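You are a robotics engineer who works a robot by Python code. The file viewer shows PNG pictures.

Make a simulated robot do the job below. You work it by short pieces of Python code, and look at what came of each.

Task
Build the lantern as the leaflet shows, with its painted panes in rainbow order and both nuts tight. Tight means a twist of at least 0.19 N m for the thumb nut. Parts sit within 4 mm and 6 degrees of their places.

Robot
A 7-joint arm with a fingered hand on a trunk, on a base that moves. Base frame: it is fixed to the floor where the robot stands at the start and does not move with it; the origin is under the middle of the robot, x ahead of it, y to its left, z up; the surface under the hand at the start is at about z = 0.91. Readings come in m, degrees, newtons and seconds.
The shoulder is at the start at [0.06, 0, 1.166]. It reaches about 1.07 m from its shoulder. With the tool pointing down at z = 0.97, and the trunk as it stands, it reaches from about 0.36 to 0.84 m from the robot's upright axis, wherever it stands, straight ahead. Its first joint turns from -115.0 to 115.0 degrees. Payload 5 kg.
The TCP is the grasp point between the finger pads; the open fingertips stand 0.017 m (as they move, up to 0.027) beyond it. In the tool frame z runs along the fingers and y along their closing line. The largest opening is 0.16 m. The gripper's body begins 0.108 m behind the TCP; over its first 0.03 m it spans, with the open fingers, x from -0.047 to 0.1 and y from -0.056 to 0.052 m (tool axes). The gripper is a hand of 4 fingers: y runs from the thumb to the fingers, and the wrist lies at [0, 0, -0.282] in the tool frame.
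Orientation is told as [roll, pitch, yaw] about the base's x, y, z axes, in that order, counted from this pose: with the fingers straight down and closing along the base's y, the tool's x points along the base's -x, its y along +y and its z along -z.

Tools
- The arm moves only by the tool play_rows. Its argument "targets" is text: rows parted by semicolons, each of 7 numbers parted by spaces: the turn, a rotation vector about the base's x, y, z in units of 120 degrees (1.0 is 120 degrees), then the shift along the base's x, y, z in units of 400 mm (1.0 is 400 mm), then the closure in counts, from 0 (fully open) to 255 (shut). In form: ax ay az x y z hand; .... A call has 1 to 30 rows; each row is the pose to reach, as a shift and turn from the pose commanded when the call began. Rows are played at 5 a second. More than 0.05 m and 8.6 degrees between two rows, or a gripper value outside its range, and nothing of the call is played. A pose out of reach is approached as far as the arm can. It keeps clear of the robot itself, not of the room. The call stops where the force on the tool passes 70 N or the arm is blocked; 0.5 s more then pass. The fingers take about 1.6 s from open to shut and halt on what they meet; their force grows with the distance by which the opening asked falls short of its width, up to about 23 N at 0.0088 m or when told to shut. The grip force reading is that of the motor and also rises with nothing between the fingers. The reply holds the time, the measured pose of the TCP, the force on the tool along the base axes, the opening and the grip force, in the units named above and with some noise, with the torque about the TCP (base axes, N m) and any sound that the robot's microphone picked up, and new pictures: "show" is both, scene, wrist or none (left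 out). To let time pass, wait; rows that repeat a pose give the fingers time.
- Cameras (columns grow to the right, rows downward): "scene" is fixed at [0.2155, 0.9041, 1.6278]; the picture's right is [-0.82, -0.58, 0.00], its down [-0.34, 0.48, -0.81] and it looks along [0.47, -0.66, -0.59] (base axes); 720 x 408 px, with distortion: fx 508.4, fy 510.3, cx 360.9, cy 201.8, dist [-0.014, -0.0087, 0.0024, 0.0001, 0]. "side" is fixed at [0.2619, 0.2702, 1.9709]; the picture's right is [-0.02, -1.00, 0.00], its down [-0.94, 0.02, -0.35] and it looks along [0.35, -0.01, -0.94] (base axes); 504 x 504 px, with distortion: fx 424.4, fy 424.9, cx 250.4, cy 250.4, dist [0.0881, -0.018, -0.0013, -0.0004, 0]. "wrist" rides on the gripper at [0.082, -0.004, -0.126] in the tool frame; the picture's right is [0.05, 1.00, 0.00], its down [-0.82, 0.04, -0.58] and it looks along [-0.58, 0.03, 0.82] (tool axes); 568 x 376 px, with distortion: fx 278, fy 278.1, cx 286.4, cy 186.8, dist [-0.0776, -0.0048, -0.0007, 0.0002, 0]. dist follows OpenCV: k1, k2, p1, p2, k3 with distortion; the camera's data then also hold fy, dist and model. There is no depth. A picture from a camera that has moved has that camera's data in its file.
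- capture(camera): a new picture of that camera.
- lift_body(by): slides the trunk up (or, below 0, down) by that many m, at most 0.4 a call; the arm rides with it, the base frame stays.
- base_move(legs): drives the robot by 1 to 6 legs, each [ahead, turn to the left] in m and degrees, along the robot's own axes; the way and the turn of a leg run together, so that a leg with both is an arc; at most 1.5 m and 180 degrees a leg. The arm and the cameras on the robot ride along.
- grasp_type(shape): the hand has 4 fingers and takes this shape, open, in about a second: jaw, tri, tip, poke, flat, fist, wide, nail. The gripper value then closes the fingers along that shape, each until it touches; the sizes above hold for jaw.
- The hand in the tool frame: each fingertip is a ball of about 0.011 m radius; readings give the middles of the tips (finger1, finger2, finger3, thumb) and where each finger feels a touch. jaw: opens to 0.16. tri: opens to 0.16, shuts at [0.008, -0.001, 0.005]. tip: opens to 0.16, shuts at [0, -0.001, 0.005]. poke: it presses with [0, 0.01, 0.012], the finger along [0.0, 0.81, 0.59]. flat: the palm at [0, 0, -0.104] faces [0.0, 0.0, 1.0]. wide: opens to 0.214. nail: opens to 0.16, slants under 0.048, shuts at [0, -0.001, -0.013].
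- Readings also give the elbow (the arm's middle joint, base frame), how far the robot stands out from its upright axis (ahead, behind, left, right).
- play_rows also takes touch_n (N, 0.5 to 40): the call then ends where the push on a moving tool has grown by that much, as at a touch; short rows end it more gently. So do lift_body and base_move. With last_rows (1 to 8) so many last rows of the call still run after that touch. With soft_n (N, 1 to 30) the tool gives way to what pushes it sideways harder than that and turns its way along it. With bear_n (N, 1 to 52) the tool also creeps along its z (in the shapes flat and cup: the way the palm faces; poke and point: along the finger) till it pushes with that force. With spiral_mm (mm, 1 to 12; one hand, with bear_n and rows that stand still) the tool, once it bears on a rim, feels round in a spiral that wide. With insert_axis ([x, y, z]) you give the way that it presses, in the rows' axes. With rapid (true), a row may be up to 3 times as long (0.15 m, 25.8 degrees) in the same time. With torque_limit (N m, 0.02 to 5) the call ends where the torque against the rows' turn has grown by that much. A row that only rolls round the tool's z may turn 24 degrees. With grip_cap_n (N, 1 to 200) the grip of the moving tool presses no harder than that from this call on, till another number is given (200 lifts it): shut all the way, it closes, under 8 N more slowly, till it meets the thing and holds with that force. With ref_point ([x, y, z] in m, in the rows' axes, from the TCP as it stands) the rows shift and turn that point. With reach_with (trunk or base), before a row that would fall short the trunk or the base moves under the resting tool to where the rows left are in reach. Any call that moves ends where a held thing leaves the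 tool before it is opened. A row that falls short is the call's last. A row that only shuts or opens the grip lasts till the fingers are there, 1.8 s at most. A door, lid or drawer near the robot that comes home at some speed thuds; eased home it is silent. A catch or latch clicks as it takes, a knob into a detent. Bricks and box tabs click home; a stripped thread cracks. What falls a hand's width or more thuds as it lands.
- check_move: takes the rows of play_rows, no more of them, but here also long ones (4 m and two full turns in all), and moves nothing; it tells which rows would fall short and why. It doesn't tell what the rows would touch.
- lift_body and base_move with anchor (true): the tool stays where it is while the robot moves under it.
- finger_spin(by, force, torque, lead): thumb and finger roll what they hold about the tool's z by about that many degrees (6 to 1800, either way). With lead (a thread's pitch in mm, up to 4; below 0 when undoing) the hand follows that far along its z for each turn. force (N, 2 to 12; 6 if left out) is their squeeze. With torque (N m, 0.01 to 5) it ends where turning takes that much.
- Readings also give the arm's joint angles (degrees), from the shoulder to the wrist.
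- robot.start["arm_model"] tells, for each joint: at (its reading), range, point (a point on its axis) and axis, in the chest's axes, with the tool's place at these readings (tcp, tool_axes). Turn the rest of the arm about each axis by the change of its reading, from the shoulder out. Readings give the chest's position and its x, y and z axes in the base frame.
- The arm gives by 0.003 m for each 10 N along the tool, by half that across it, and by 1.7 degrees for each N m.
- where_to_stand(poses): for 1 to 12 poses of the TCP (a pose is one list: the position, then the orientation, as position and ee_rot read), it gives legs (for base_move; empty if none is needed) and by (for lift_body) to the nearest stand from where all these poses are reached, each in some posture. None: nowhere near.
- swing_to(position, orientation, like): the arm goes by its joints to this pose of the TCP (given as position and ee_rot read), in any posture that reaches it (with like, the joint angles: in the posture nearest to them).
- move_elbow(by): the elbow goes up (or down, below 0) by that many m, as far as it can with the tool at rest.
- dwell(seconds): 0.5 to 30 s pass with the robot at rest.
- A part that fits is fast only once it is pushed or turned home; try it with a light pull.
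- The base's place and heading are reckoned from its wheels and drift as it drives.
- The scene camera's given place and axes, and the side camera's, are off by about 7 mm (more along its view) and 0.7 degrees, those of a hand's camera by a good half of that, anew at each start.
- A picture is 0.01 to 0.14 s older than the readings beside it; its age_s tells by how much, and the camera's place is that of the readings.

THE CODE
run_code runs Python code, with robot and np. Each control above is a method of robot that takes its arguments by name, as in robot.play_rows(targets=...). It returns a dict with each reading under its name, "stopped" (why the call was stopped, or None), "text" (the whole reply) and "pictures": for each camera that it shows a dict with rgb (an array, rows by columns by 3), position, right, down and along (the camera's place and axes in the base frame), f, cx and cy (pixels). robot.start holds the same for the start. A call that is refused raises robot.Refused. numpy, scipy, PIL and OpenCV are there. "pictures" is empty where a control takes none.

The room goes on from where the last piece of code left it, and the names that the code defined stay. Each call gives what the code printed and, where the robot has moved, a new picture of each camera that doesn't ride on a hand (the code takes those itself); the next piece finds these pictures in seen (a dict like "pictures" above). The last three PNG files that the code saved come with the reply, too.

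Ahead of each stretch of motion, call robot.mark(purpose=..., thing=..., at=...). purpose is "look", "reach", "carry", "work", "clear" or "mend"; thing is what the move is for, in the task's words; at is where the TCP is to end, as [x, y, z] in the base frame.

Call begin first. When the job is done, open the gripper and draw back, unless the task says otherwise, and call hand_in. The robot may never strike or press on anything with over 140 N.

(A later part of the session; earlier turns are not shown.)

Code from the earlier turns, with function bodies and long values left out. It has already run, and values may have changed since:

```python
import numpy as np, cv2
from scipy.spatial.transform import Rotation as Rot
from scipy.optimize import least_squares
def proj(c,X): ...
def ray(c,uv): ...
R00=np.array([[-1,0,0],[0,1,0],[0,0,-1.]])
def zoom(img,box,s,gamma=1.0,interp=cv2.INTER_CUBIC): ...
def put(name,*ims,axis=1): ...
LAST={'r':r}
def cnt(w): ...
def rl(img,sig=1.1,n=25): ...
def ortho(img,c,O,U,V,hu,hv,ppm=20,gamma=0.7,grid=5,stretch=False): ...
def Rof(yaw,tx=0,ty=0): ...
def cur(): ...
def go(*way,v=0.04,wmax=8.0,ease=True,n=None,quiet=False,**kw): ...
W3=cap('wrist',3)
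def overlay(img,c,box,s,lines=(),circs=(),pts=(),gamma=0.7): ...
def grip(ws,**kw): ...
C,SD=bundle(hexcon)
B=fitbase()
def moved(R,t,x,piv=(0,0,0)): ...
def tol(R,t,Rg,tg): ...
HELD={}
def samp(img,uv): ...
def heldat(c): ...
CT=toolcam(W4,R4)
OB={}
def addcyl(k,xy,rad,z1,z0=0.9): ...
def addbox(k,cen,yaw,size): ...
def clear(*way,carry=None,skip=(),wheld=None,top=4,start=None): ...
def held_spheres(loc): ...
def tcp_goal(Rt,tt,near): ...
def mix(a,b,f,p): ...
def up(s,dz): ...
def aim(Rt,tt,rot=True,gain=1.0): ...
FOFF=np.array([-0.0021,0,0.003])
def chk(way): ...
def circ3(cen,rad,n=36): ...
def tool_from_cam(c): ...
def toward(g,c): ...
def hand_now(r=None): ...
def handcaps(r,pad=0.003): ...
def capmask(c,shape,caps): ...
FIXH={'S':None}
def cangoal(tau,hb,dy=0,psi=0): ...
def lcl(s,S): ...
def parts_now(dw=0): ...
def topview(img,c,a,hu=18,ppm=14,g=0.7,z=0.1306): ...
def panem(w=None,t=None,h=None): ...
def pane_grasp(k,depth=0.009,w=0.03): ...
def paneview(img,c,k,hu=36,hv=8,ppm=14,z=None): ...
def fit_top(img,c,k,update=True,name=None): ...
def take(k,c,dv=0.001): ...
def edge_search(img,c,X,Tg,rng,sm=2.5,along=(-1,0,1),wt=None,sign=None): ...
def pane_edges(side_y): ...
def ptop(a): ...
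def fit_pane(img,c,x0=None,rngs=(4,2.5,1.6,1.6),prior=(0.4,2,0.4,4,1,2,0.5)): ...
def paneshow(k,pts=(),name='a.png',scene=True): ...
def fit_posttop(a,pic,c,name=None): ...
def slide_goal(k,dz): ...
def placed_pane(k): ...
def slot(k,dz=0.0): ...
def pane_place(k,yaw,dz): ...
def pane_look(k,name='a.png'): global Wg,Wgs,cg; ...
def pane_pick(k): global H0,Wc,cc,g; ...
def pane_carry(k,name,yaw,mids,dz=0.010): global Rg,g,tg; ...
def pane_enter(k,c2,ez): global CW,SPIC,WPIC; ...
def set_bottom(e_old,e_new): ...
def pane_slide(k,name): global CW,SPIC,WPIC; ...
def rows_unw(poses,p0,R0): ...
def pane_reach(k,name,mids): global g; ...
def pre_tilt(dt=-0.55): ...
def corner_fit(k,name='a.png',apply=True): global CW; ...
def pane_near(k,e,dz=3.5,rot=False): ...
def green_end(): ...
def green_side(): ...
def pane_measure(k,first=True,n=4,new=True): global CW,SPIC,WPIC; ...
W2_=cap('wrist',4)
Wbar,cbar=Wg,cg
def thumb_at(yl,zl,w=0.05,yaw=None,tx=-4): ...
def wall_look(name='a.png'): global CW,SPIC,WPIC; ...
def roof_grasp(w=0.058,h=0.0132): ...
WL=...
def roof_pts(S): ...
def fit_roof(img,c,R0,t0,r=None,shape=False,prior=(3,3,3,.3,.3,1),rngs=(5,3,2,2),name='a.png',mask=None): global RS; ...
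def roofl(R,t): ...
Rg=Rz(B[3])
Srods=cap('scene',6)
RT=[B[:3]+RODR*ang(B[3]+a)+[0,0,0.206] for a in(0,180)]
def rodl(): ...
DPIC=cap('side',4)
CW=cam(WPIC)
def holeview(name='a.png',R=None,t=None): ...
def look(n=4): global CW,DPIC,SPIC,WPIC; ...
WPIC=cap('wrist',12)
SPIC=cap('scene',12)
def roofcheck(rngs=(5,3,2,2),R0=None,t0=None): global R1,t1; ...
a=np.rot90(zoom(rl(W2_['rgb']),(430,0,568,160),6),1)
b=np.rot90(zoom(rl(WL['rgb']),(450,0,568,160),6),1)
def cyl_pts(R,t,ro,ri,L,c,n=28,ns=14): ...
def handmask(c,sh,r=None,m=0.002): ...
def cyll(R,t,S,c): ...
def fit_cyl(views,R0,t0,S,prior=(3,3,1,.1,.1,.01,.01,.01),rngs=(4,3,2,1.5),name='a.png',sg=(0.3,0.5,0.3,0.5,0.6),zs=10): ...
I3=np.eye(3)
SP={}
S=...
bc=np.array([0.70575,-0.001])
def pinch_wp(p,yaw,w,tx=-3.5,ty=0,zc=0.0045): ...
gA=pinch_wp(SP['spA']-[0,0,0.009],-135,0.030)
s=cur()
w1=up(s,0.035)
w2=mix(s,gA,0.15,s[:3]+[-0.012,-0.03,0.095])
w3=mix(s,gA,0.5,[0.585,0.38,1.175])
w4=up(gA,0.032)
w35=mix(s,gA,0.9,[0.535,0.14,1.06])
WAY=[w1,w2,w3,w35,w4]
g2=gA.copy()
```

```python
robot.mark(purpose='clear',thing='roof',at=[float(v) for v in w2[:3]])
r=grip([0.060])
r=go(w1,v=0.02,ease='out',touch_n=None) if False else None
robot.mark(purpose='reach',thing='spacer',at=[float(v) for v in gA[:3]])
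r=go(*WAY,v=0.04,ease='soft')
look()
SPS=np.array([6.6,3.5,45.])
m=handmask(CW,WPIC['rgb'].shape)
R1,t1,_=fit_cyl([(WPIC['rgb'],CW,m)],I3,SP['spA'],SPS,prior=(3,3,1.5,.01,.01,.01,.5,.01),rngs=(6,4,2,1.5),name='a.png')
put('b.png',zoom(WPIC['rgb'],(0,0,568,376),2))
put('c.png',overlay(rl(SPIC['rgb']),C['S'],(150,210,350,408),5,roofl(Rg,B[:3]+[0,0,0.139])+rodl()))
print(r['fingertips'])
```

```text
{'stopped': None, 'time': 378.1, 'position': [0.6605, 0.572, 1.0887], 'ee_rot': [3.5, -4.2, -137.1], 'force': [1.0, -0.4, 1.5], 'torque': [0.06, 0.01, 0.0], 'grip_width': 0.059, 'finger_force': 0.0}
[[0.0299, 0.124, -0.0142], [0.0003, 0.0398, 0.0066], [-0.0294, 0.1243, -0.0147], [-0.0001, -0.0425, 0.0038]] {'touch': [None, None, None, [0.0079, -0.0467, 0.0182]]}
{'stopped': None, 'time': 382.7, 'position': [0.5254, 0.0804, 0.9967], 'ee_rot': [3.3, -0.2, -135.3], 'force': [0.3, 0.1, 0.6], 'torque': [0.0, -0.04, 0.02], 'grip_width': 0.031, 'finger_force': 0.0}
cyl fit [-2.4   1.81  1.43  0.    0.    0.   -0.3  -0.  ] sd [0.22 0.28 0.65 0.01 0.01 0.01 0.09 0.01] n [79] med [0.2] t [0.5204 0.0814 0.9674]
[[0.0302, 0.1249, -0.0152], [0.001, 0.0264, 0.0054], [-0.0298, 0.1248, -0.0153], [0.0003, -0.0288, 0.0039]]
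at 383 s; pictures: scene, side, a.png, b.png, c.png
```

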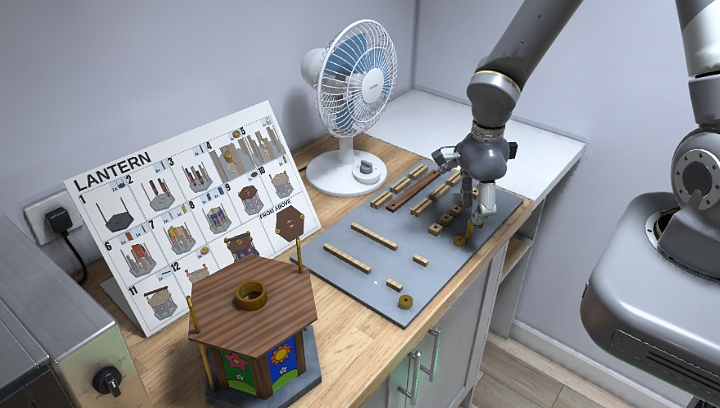

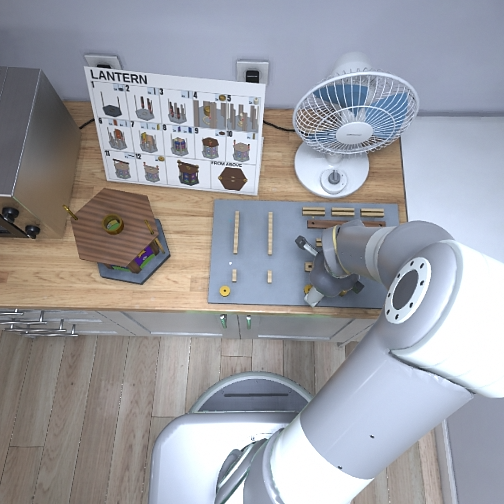

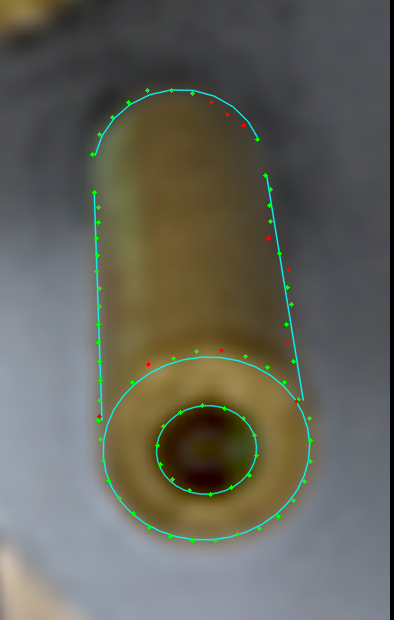

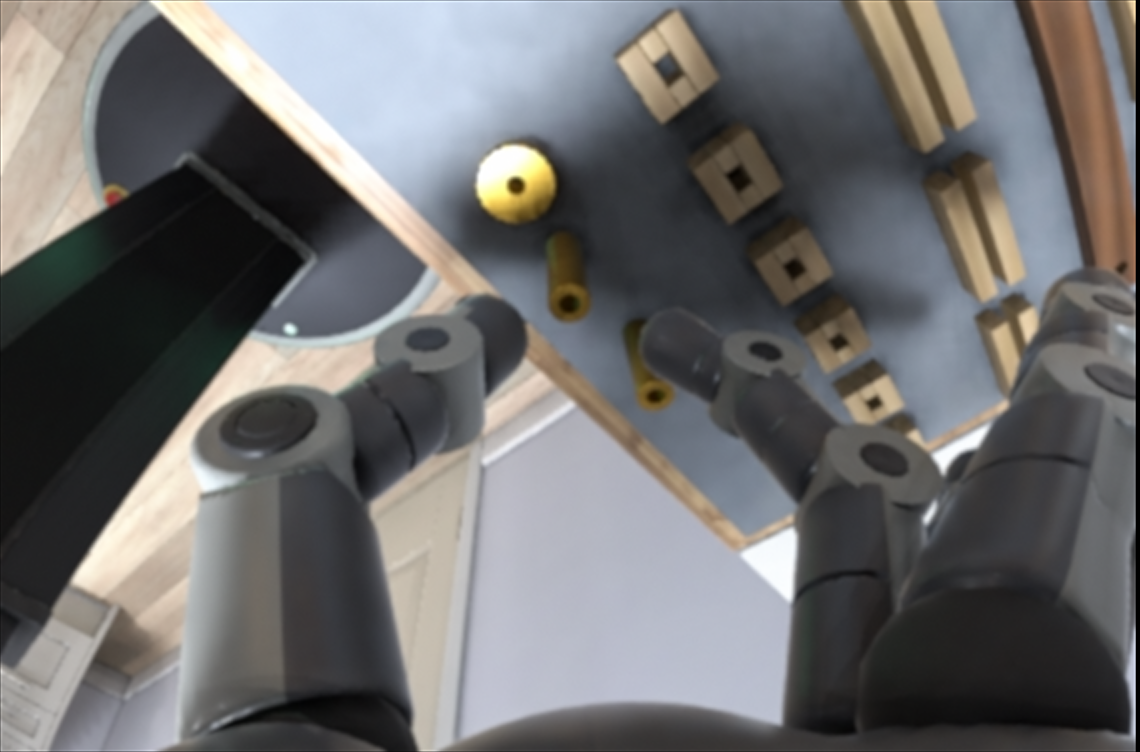

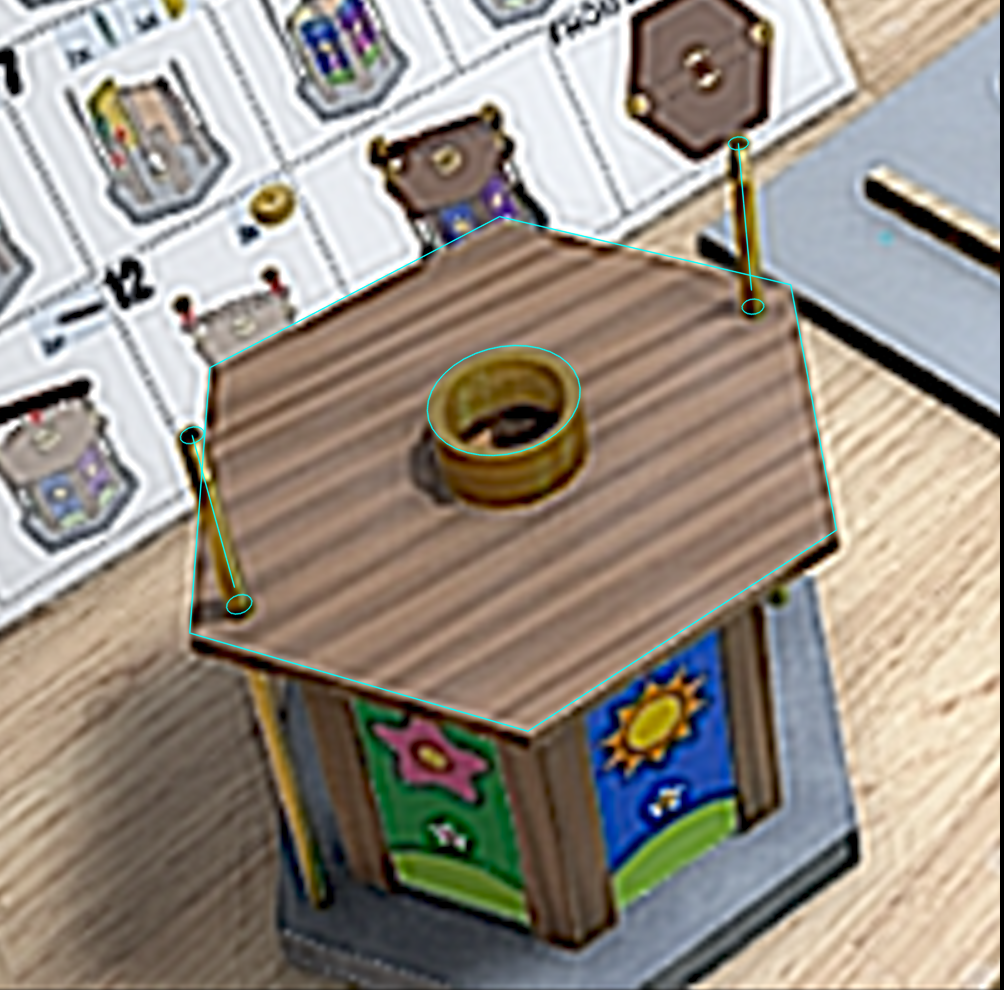

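```python
tA=t1.copy(); gA=pinch_wp(tA-[0,0,0.009],-135,0.030); g=toward(gA,CW); print(g-cur())
m_=g.copy(); m_[2]+=0.016
r=go(m_,g,v=0.012,ease=True)
look()
m=handmask(CW,WPIC['rgb'].shape)
R1,t1,_=fit_cyl([(WPIC['rgb'],CW,m)],I3,tA,SPS,prior=(3,3,1.5,.01,.01,.01,.5,.01),rngs=(6,4,2,1.5),name='a.png')
def intool(X,c=None):
    p,Rt=tool_from_cam(c or CW); return (Rt.T@(X-p)-FOFF)*1e3
print(intool(t1).round(1),intool(t1-[0,0,0.009]).round(1),r['fingertips'])
put('b.png',zoom(rl(WPIC['rgb']),(200,100,380,230),6))
```

```text
[-0.0013  0.0016 -0.031   0.      0.      0.      0.    ]
{'stopped': None, 'time': 384.1, 'position': [0.5241, 0.0809, 0.9656], 'ee_rot': [3.3, -0.2, -135.3], 'force': [-0.6, -0.3, 0.5], 'torque': [0.04, -0.04, 0.02], 'grip_width': 0.031, 'finger_force': 0.0}
cyl fit [ 1.35 -0.74  0.63 -0.    0.    0.   -0.36 -0.  ] sd [0.2  0.27 0.48 0.01 0.01 0.01 0.08 0.01] n [75] med [0.2] t [0.5217 0.0807 0.968 ]
[ 0.7 -0.8 -4.6] [ 0.8 -1.4  4.3] [[0.0302, 0.1249, -0.0152], [0.001, 0.0264, 0.0054], [-0.0298, 0.1248, -0.0153], [0.0003, -0.0288, 0.0039]]
at 384 s; pictures: scene, side, a.png, b.png
```

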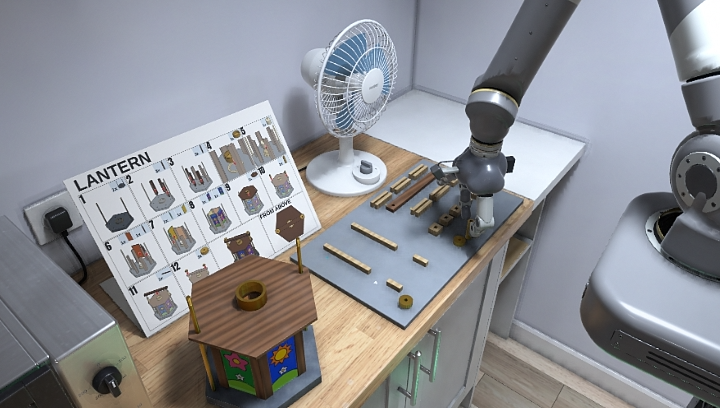

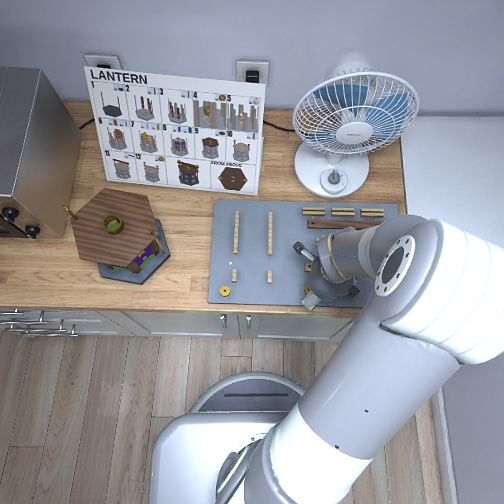

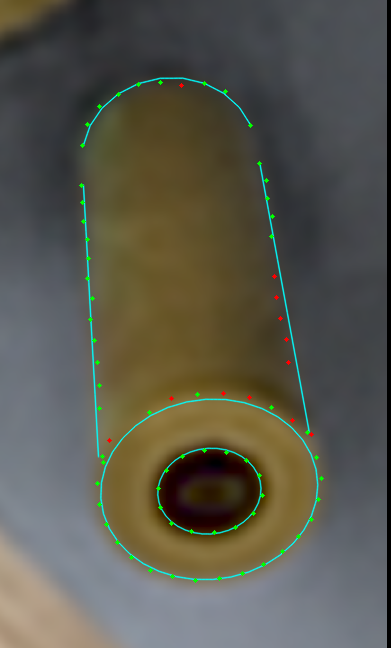

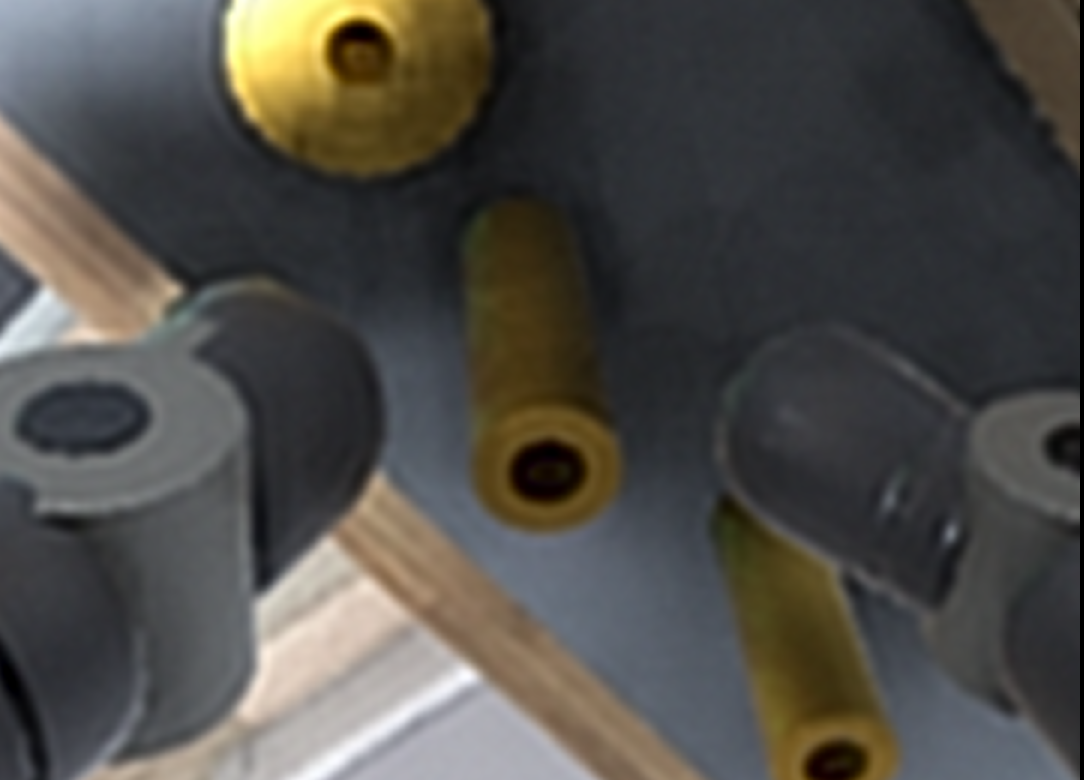

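```python
r=grip([0.018,0.012,0.003])
look()
m=handmask(CW,WPIC['rgb'].shape)
R2,t2,_=fit_cyl([(WPIC['rgb'],CW,m)],I3,t1,SPS,prior=(3,3,1.0,4,4,.01,.5,.01),rngs=(6,4,2,1.5),name='a.png')
print(intool(t2).round(1),r['fingertips'])
put('b.png',zoom(rl(WPIC['rgb']),(200,100,380,230),6))
```

```text
{'stopped': None, 'time': 385.8, 'position': [0.524, 0.0809, 0.9657], 'ee_rot': [3.4, -0.3, -135.4], 'force': [-0.5, 0.9, -0.1], 'torque': [-0.03, 0.0, 0.0], 'grip_width': 0.0163, 'finger_force': 23.2}
[[0.0301, 0.1027, 0.0005], [-0.0004, 0.013, 0.0042], [-0.0298, 0.1056, -0.0013], [-0.0004, -0.0172, 0.002]] {'touch': [None, [-0.0013, 0.0064, 0.0026], None, [-0.0006, -0.0076, 0.0028]]}
cyl fit [-0.3  -0.6   0.71  0.53 -0.71  0.   -0.3  -0.  ] sd [0.39 0.52 0.82 0.39 0.38 0.01 0.15 0.01] n [29] med [0.13] t [0.5214 0.0801 0.9687]
[ 0.1 -0.5 -5.2] [[0.0301, 0.1027, 0.0005], [-0.0004, 0.013, 0.0042], [-0.0298, 0.1056, -0.0013], [-0.0004, -0.0172, 0.002]]
at 386 s; pictures: scene, side, a.png, b.png
```

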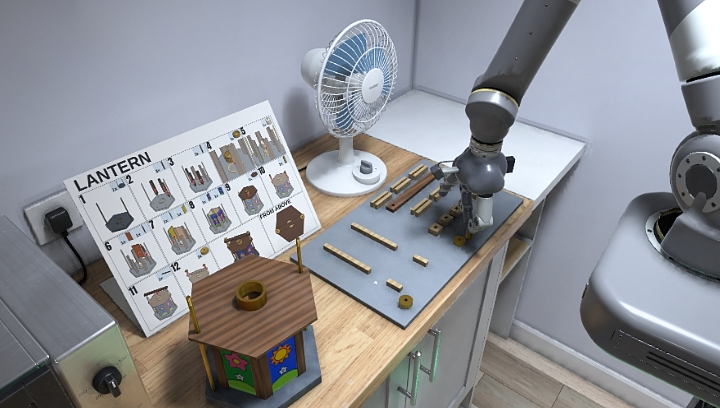

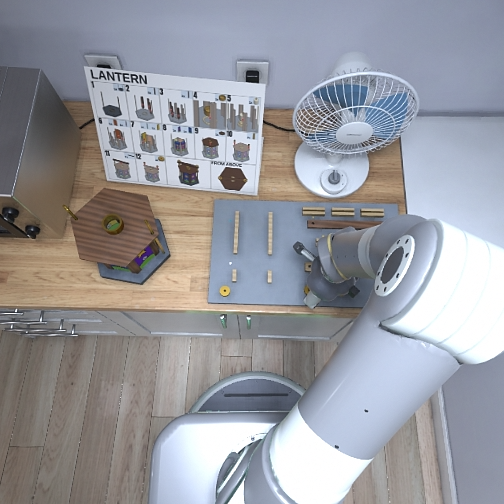

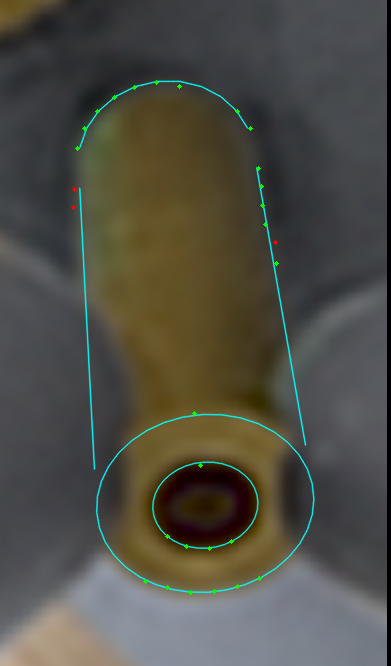

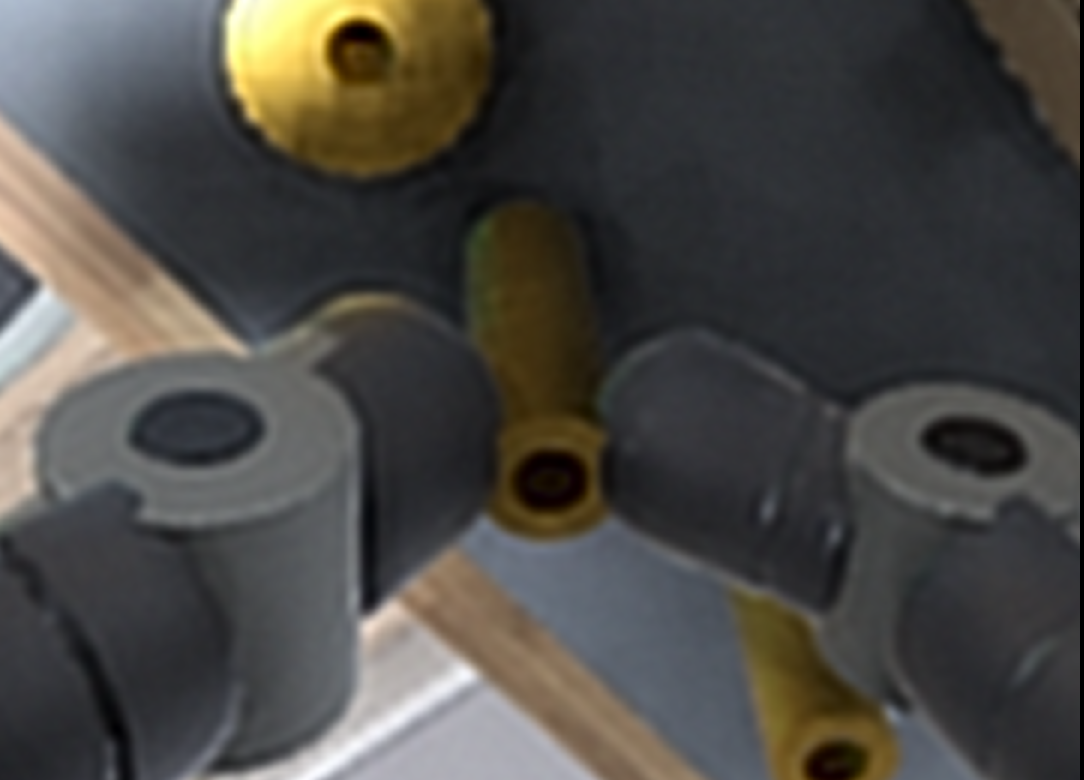

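```python
Rs,ts=moved(I3,t2,[0,0,0,0.3,-0.4,0]); HELD['R'],HELD['t']=CW['R'].T@Rs, CW['R'].T@(ts-CW['t'])
SLOC=np.array([[0,0,-z,0.007] for z in(0.006,0.015,0.025,0.033,0.039)])
TIPZ=B[2]+0.208
def vert(R):
    """nearest upright frame"""
    v=np.cross(R[:,2],[0,0,1]); s=np.linalg.norm(v); return (Rot.from_rotvec(v/s*np.arcsin(s)).as_matrix() if s>1e-9 else I3)@R
del OB['spA']
gL=tcp_goal(vert(Rs),np.r_[RT[1][:2]+[-0.0015,0],TIPZ+0.020+0.045],-135); print(gL)
s=cur(); WAY=[up(s,0.03),mix(s,gL,0.2,[0.535,0.13,1.07]),mix(s,gL,0.6,[0.60,0.37,1.205]),mix(s,gL,0.9,[0.66,0.59,1.215]),gL]
FIXH['S']=hand_now(); clear(*WAY,carry=held_spheres(SLOC),skip=[('held','table')],top=6); clear(up(gL,-0.089),start=gL,top=6); chk(WAY+[up(gL,-0.089)])
```

```text
[   0.6783    0.6566    1.1997 -135.1825   -3.364    -0.7475  250.    ]
clear: held-nutB 11mm @0.00 [-1.0, -3.0, 37.0]; hand-nutB 18mm @0.00 [-2.0, -17.0, 7.0]; held-rod180 18mm @0.99 [-1.0, -3.0, 37.0]; hand-spB 20mm @0.00 [-11.0, 34.0, -4.0]; hand-hold3 29mm @0.00 [-32.0, 106.0, 1.0]; held-rod0 30mm @0.74 [-1.0, -3.0, 37.0]
clear: hand-rod180 0mm @0.61 [-2.0, 13.0, 8.0]; hand-roof 21mm @0.94 [-2.0, -17.0, 7.0]; hand-post180 34mm @0.94 [-2.0, 13.0, 8.0]; hand-Lyel 35mm @0.94 [-2.0, 13.0, 8.0]; hand-Lgrn 38mm @0.94 [-2.0, 13.0, 8.0]; hand-chim 46mm @0.94 [-32.0, 106.0, 1.0]
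every row is in reach
at 386 s; pictures: scene, side
```

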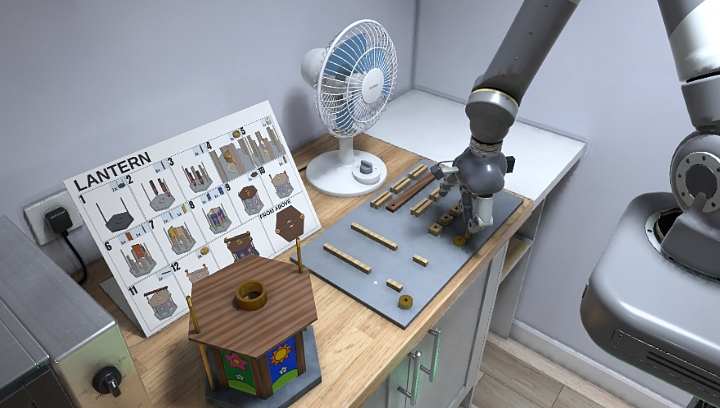

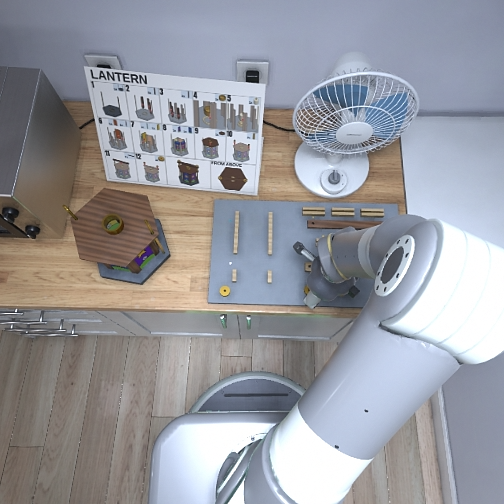

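```python
robot.mark(purpose='carry',thing='spacer',at=[float(v) for v in up(gL,-0.089)[:3]])
r=go(*WAY,v=0.04,ease='soft')
look(8); m=handmask(CW,WPIC['rgb'].shape,m=-0.001)
R0,t0=heldat(CW)
R2,t2,_=fit_cyl([(WPIC['rgb'],CW,m)],R0,t0,SPS,prior=(2,2,0.7,4,4,.01,.3,.01),rngs=(4,3,2,1.5),name='a.png')
put('b.png',overlay(rl(WPIC['rgb']),CW,(120,0,480,300),4,roofl(Rg,B[:3]+[0,0,0.140])+[np.array([np.r_[t[:2],TIPZ],np.r_[t[:2],TIPZ-0.068]]) for t in RT]))
put('c.png',overlay(rl(SPIC['rgb']),C['S'],(150,220,230,340),8,cyll(R2,t2,SPS,C['S'])+rodl()))
```

```text
{'stopped': None, 'time': 390.7, 'position': [0.6778, 0.6549, 1.2003], 'ee_rot': [3.6, -0.9, -135.2], 'force': [-0.8, 1.0, 0.1], 'torque': [-0.01, 0.0, 0.0], 'grip_width': 0.0162, 'finger_force': 22.8}
cyl fit [-0.48 -0.76 -1.47 -1.08 -0.29 -0.01 -0.05  0.  ] sd [0.26 0.35 0.56 0.26 0.23 0.01 0.09 0.01] n [52] med [0.19] t [0.6757 0.6549 1.2003]
at 391 s; pictures: scene, side, a.png, b.png, c.png
```

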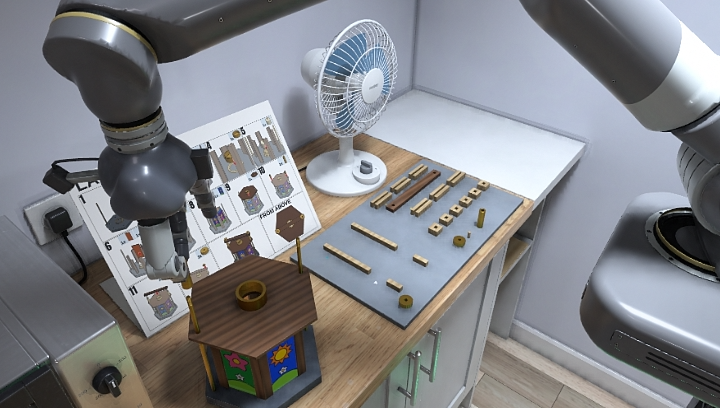

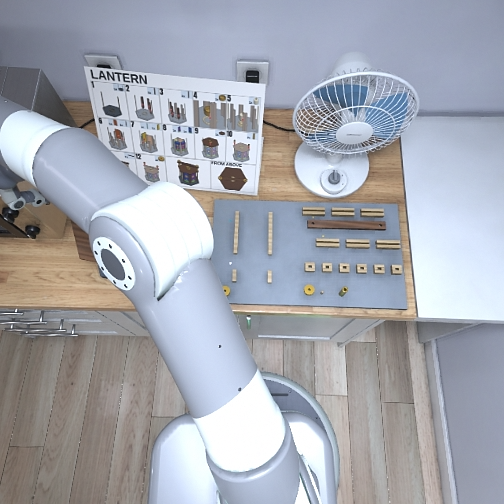

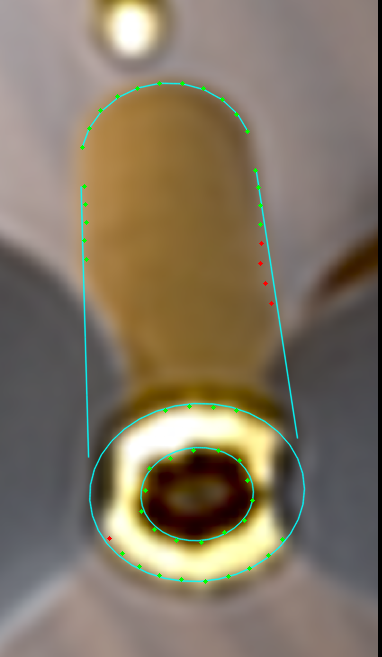

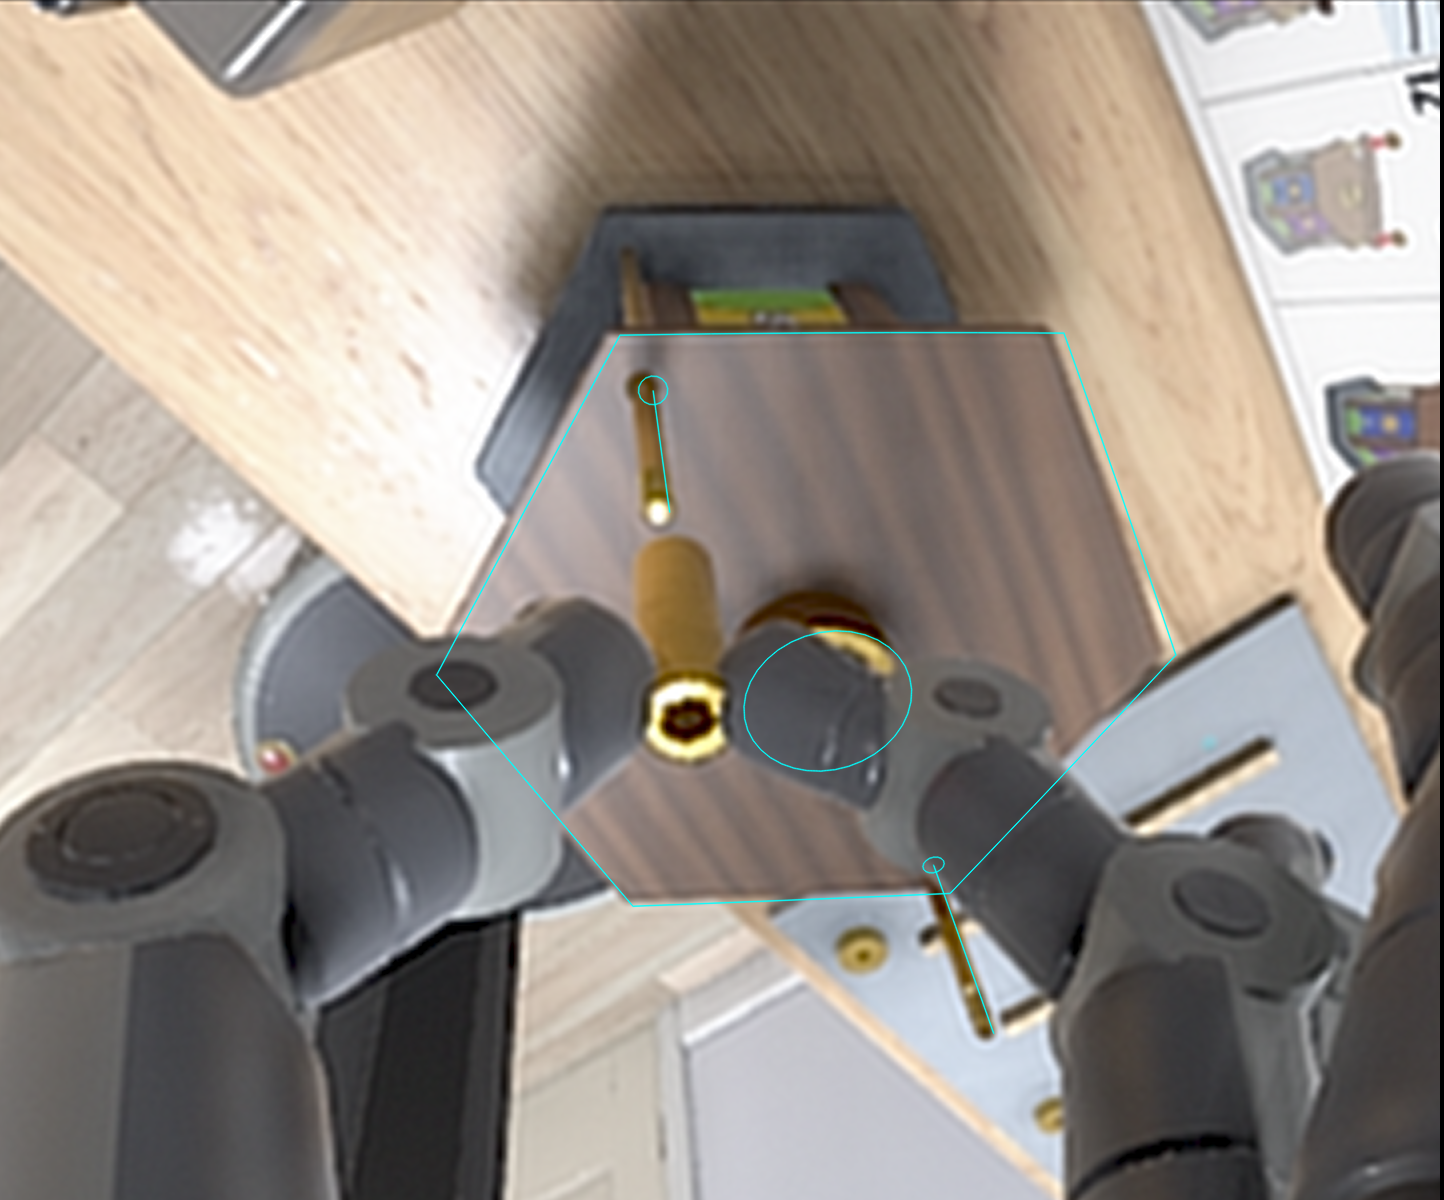

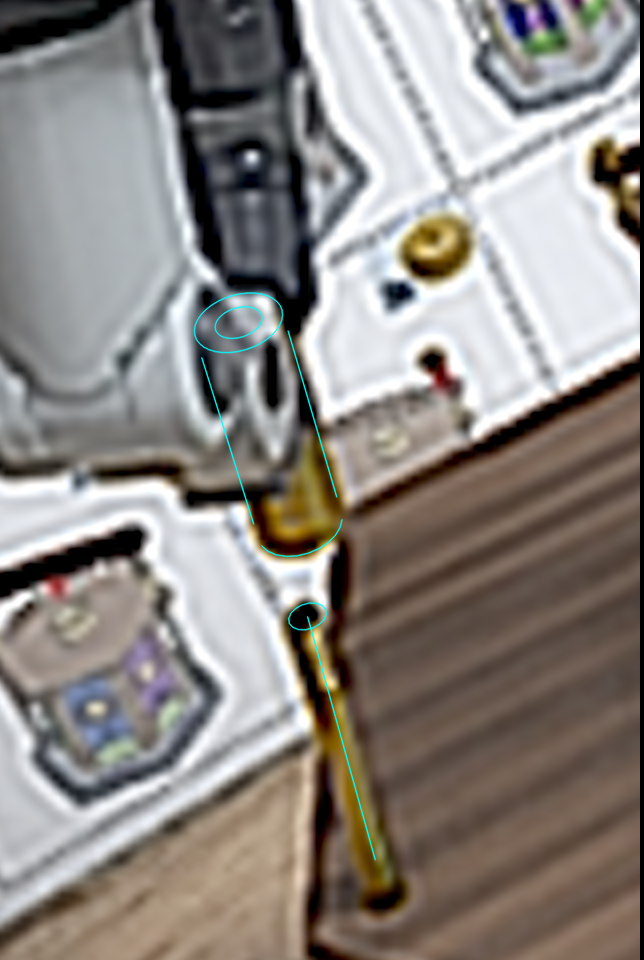

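```python
def rod_obs(img,c,top,ez,z0,z1,rad=0.0027,rng=4,mask=None,n=12):
    """centre-line points of a rod (axis through top), from both silhouettes"""
    d=c['t']-top; e2=np.cross(ez,d); e2/=np.linalg.norm(e2); A=top-np.linspace(z0,z1,n)[:,None]*ez; T=np.tile(ez,(n,1))
    U=[];OK=[]
    for sg in(1,-1):
        uv,nn,ok=edge_search(img,c,A+sg*rad*e2,T,rng,along=(-1,0,1)); U.append(uv); OK.append(ok)
    ok=OK[0]&OK[1]; w=np.linalg.norm(U[0]-U[1],axis=1); sc=np.linalg.norm(proj(c,A+1e-3*e2)-proj(c,A),axis=1)
    e=(((U[0]+U[1])/2-proj(c,A))*(proj(c,A+1e-3*e2)-proj(c,A))).sum(1)/sc**2
    return e2,e[ok],(w/sc)[ok]
def blob(img,uv,rad=4,p=3):
    uv=np.array(uv,float)
    for i in range(4):
        g=np.stack(np.meshgrid(np.arange(-rad,rad+.01,.25),np.arange(-rad,rad+.01,.25)),-1); v=samp(img,uv+g).sum(-1); mk_=np.hypot(g[...,0],g[...,1])<=rad
        lo=np.percentile(v[mk_],55); w=np.clip(v-lo,0,None)*mk_; uv=uv+(g*w[...,None]).sum((0,1))/w.sum()
    return uv
m3=handmask(CW,WPIC['rgb'].shape,m=0.003); cv2.fillConvexPoly(m3v:=m3.astype(np.uint8),np.int32([[274,90],[300,90],[308,195],[276,195]]),1)
Rr,tr=fit_roof(WPIC['rgb'],CW,Rg,B[:3]+[-0.002,0.001,0.140],prior=(3,3,2,.4,.4,.6),name='a.png',mask=m3v>0); print(tol(Rr,tr,Rg,B[:3]))
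ut=blob(WPIC['rgb'],(284.5,127.8)); print('tip px',ut)
for h in(0.066,0.068,0.070):
    d=ray(CW,ut); P=CW['t']+d*(((tr+h*Rr[:,2])-CW['t'])@Rr[:,2]/(d@Rr[:,2])); print(h,P.round(4),(Rr.T@(P-tr)*1e3).round(2))
bot=t2-0.045*R2[:,2]; print('spacer bottom',bot.round(4),'tilt',np.degrees(R2[:2,2]).round(2))
e2,e,w=rod_obs(SPIC['rgb'],C['S'],RT[1],np.array([0,0,1.]),0.004,0.012,rng=2); print(e2,e.round(2),w.round(1))
e2,e,w=rod_obs(Srods['rgb'],C['S'],RT[1],np.array([0,0,1.]),0.004,0.05,rng=2); print(e2,e.round(2),w.round(1))
e2,e,w=rod_obs(SPIC['rgb'],C['S'],bot,R2[:,2],-0.008,-0.001,rad=0.0066,rng=2); print(e2,e.round(2),w.round(1),'model offset',((bot-RT[1])@e2*1e3).round(2))
put('b.png',ortho(rl(SPIC['rgb']),C['S'],np.r_[RT[1][:2],TIPZ],e2*np.sign(e2@C['S']['R'][:,0]),[0,0,1],20,40,ppm=12,grid=5))
```

```text
roof fit [-1.01 -0.36 -1.24  0.35  0.41 -0.1  -0.    0.    0.    0.    0.  ] sd [0.15 0.08 0.27 0.13 0.15 0.09] n 66 med 0.11
[ -1.5564  -2.5288 138.7567   0.3504   0.4076  -0.1045]
tip px [284.0634 127.7499]
0.066 [0.6756 0.656  1.1342] [-87.5    0.43  66.  ]
0.068 [0.6762 0.6568 1.1363] [-88.35   0.81  68.  ]
0.07 [0.6767 0.6575 1.1383] [-89.2   1.2  70. ]
spacer bottom [0.6759 0.6538 1.1553] tilt [-0.28  1.34]
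[-0.4812 -0.8766  0.    ] [-0.44 -0.75 -0.81 -0.81 -0.81 -0.81 -0.81 -0.81 -0.75 -0.81 -0.75 -0.69] [6.3 5.4 5.3 5.3 5.3 5.3 5.3 5.3 5.2 5.  5.2 5. ]
[-0.4812 -0.8766  0.    ] [-0.5  -0.31 -0.32 -0.25 -0.32 -0.   -0.13 -0.38 -0.45 -0.45 -0.39 -0.2 ] [6.1 6.3 5.8 5.9 5.5 6.4 5.9 5.7 5.8 5.8 5.7 5.8]
[-0.4708 -0.8821  0.0183] [0.28 0.28 0.16 0.16 0.16 0.22 0.28 0.28 0.28 0.28 0.34 0.34] [13.6 13.6 13.6 13.6 13.6 13.7 13.6 13.6 13.6 13.6 13.7 13.7] model offset 2.94
at 391 s; pictures: a.png, b.png
```

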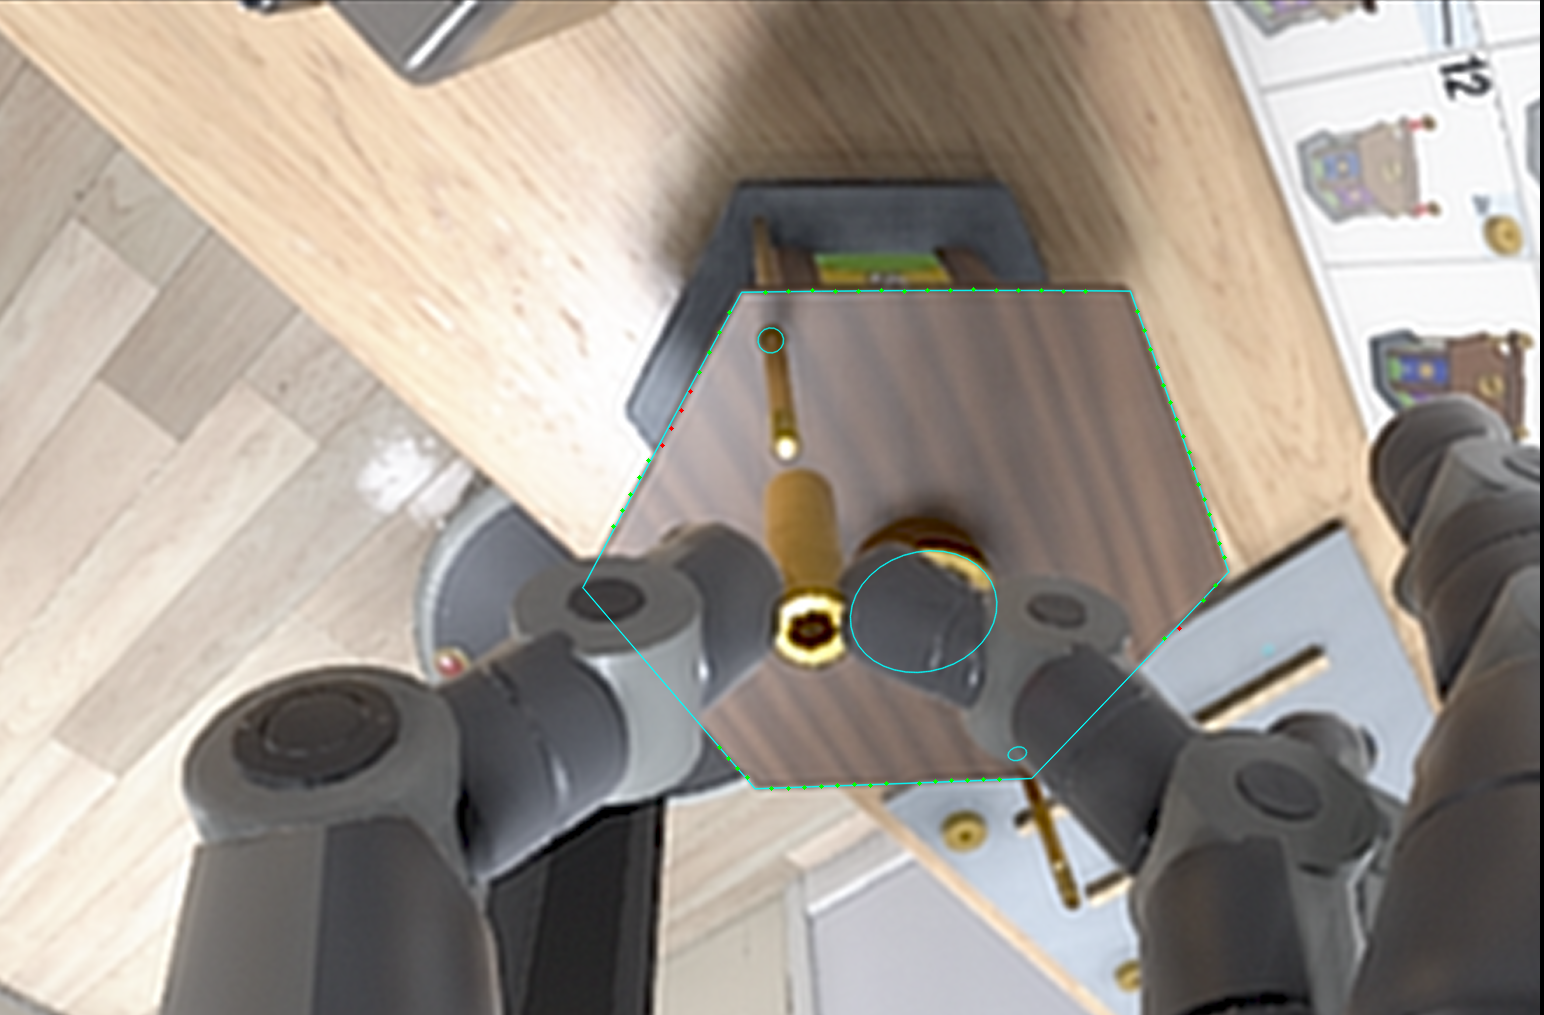

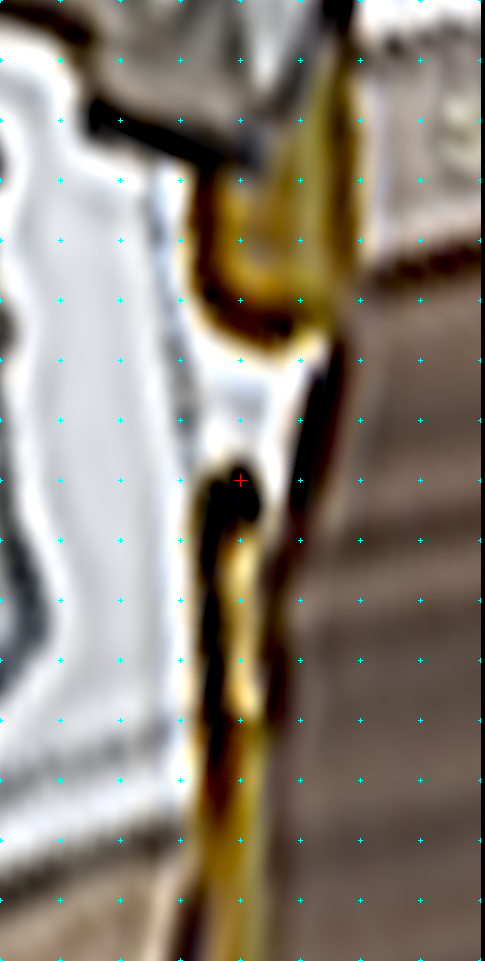

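```python
TIPL={1:np.array([-0.0889,0.00105,0.0693])}; RODS={1:-0.5}
ZUP=np.array([0,0,1.])
def setheld(R,t): HELD['R'],HELD['t']=CW['R'].T@R, CW['R'].T@(t-CW['t'])
setheld(R2,t2)
tip=Rr@TIPL[1]+tr; ROOFW=(Rr,tr)
g=aim(vert(R2),tip+[0,0,0.045+0.004]); print(g-cur())
r=go(g,n=3)
def spcheck(k,prior=(.7,.7,0.3,2,2,.01,.01,.01)):
    global R2,t2,Rr,tr,tip,bot
    look(8); m=handmask(CW,WPIC['rgb'].shape,m=-0.001); R0,t0=heldat(CW)
    R2,t2,_=fit_cyl([(WPIC['rgb'],CW,m)],R0,t0,SPS,prior=prior,rngs=(3,2,1.5),name=None); setheld(R2,t2)
    m3=handmask(CW,WPIC['rgb'].shape,m=0.003).astype(np.uint8); cv2.fillConvexPoly(m3,np.int32([[274,90],[300,90],[308,195],[276,195]]),1)
    Rr,tr=fit_roof(WPIC['rgb'],CW,*ROOFW,prior=(3,3,2,.4,.4,.6),name=None,mask=m3>0); print('roof',tol(Rr,tr,Rg,B[:3]).round(2))
    bot=t2-0.045*R2[:,2]; print('tilt',np.degrees(R2[:2,2]).round(2),'roof tilt',np.degrees(Rr[:2,2]).round(2))
    e2,e,w=rod_obs(SPIC['rgb'],C['S'],bot,R2[:,2],-0.007,-0.001,rad=0.0066,rng=2.5); ds=np.median(e)+(bot-RT[k])@e2*1e3-RODS[k]
    print('scene: offset along',e2.round(2),'%.2f'%ds,'w',np.median(w).round(1))
    L=cyll(R2,t2,SPS,CW)+roofl(Rr,tr)
    if k in TIPL:
        tip=Rr@TIPL[k]+tr; d=(bot-tip)*1e3; print('wrist: offset',d.round(2),'along e2 %.2f'%(d[:2]@e2[:2]))
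        ew,e,w=rod_obs(WPIC['rgb'],CW,tip,Rr[:,2],0.022,0.06,rng=2.5); print('rod line in wrist',ew.round(2),np.median(e).round(2) if len(e) else None,np.median(w).round(1) if len(e) else None)
        L+=[np.array([tip,tip-0.069*Rr[:,2]])]
    put('a.png',overlay(rl(WPIC['rgb']),CW,(250,80,330,200),8,L),ortho(rl(SPIC['rgb']),C['S'],np.r_[RT[k][:2],TIPZ],e2*np.sign(e2@C['S']['R'][:,0]),[0,0,1],20,40,ppm=12,grid=5))
spcheck(1)
```

```text
[ 0.0008  0.0024 -0.0137 -0.0362  1.149   0.7434  0.    ]
{'stopped': None, 'time': 391.7, 'position': [0.6798, 0.6577, 1.1855], 'ee_rot': [2.2, -0.2, -135.3], 'force': [0.3, -0.8, 0.0], 'torque': [-0.01, -0.02, 0.01], 'grip_width': 0.0162, 'finger_force': 23.0}
cyl fit [-0.04 -0.13 -0.2   0.43 -0.24 -0.   -0.    0.  ] sd [0.14 0.17 0.27 0.24 0.22 0.01 0.01 0.01] n [52] med [0.19] t [0.678  0.6571 1.185 ]
roof fit [-0.08  1.57 -1.35 -0.2   0.03  0.12 -0.    0.    0.    0.    0.  ] sd [0.15 0.08 0.25 0.13 0.14 0.1 ] n 62 med 0.09
roof [ -1.65  -0.95 137.42   0.15   0.43   0.01]
tilt [-0.04 -0.5 ] roof tilt [-0.24 -0.39]
scene: offset along [-0.48 -0.87 -0.01] -1.37 w 11.2
wrist: offset [-0.09  0.57  3.72] along e2 -0.45
rod line in wrist [-0.79  0.61  0.  ] 0.11 5.3
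at 392 s; pictures: scene, side, a.png
```

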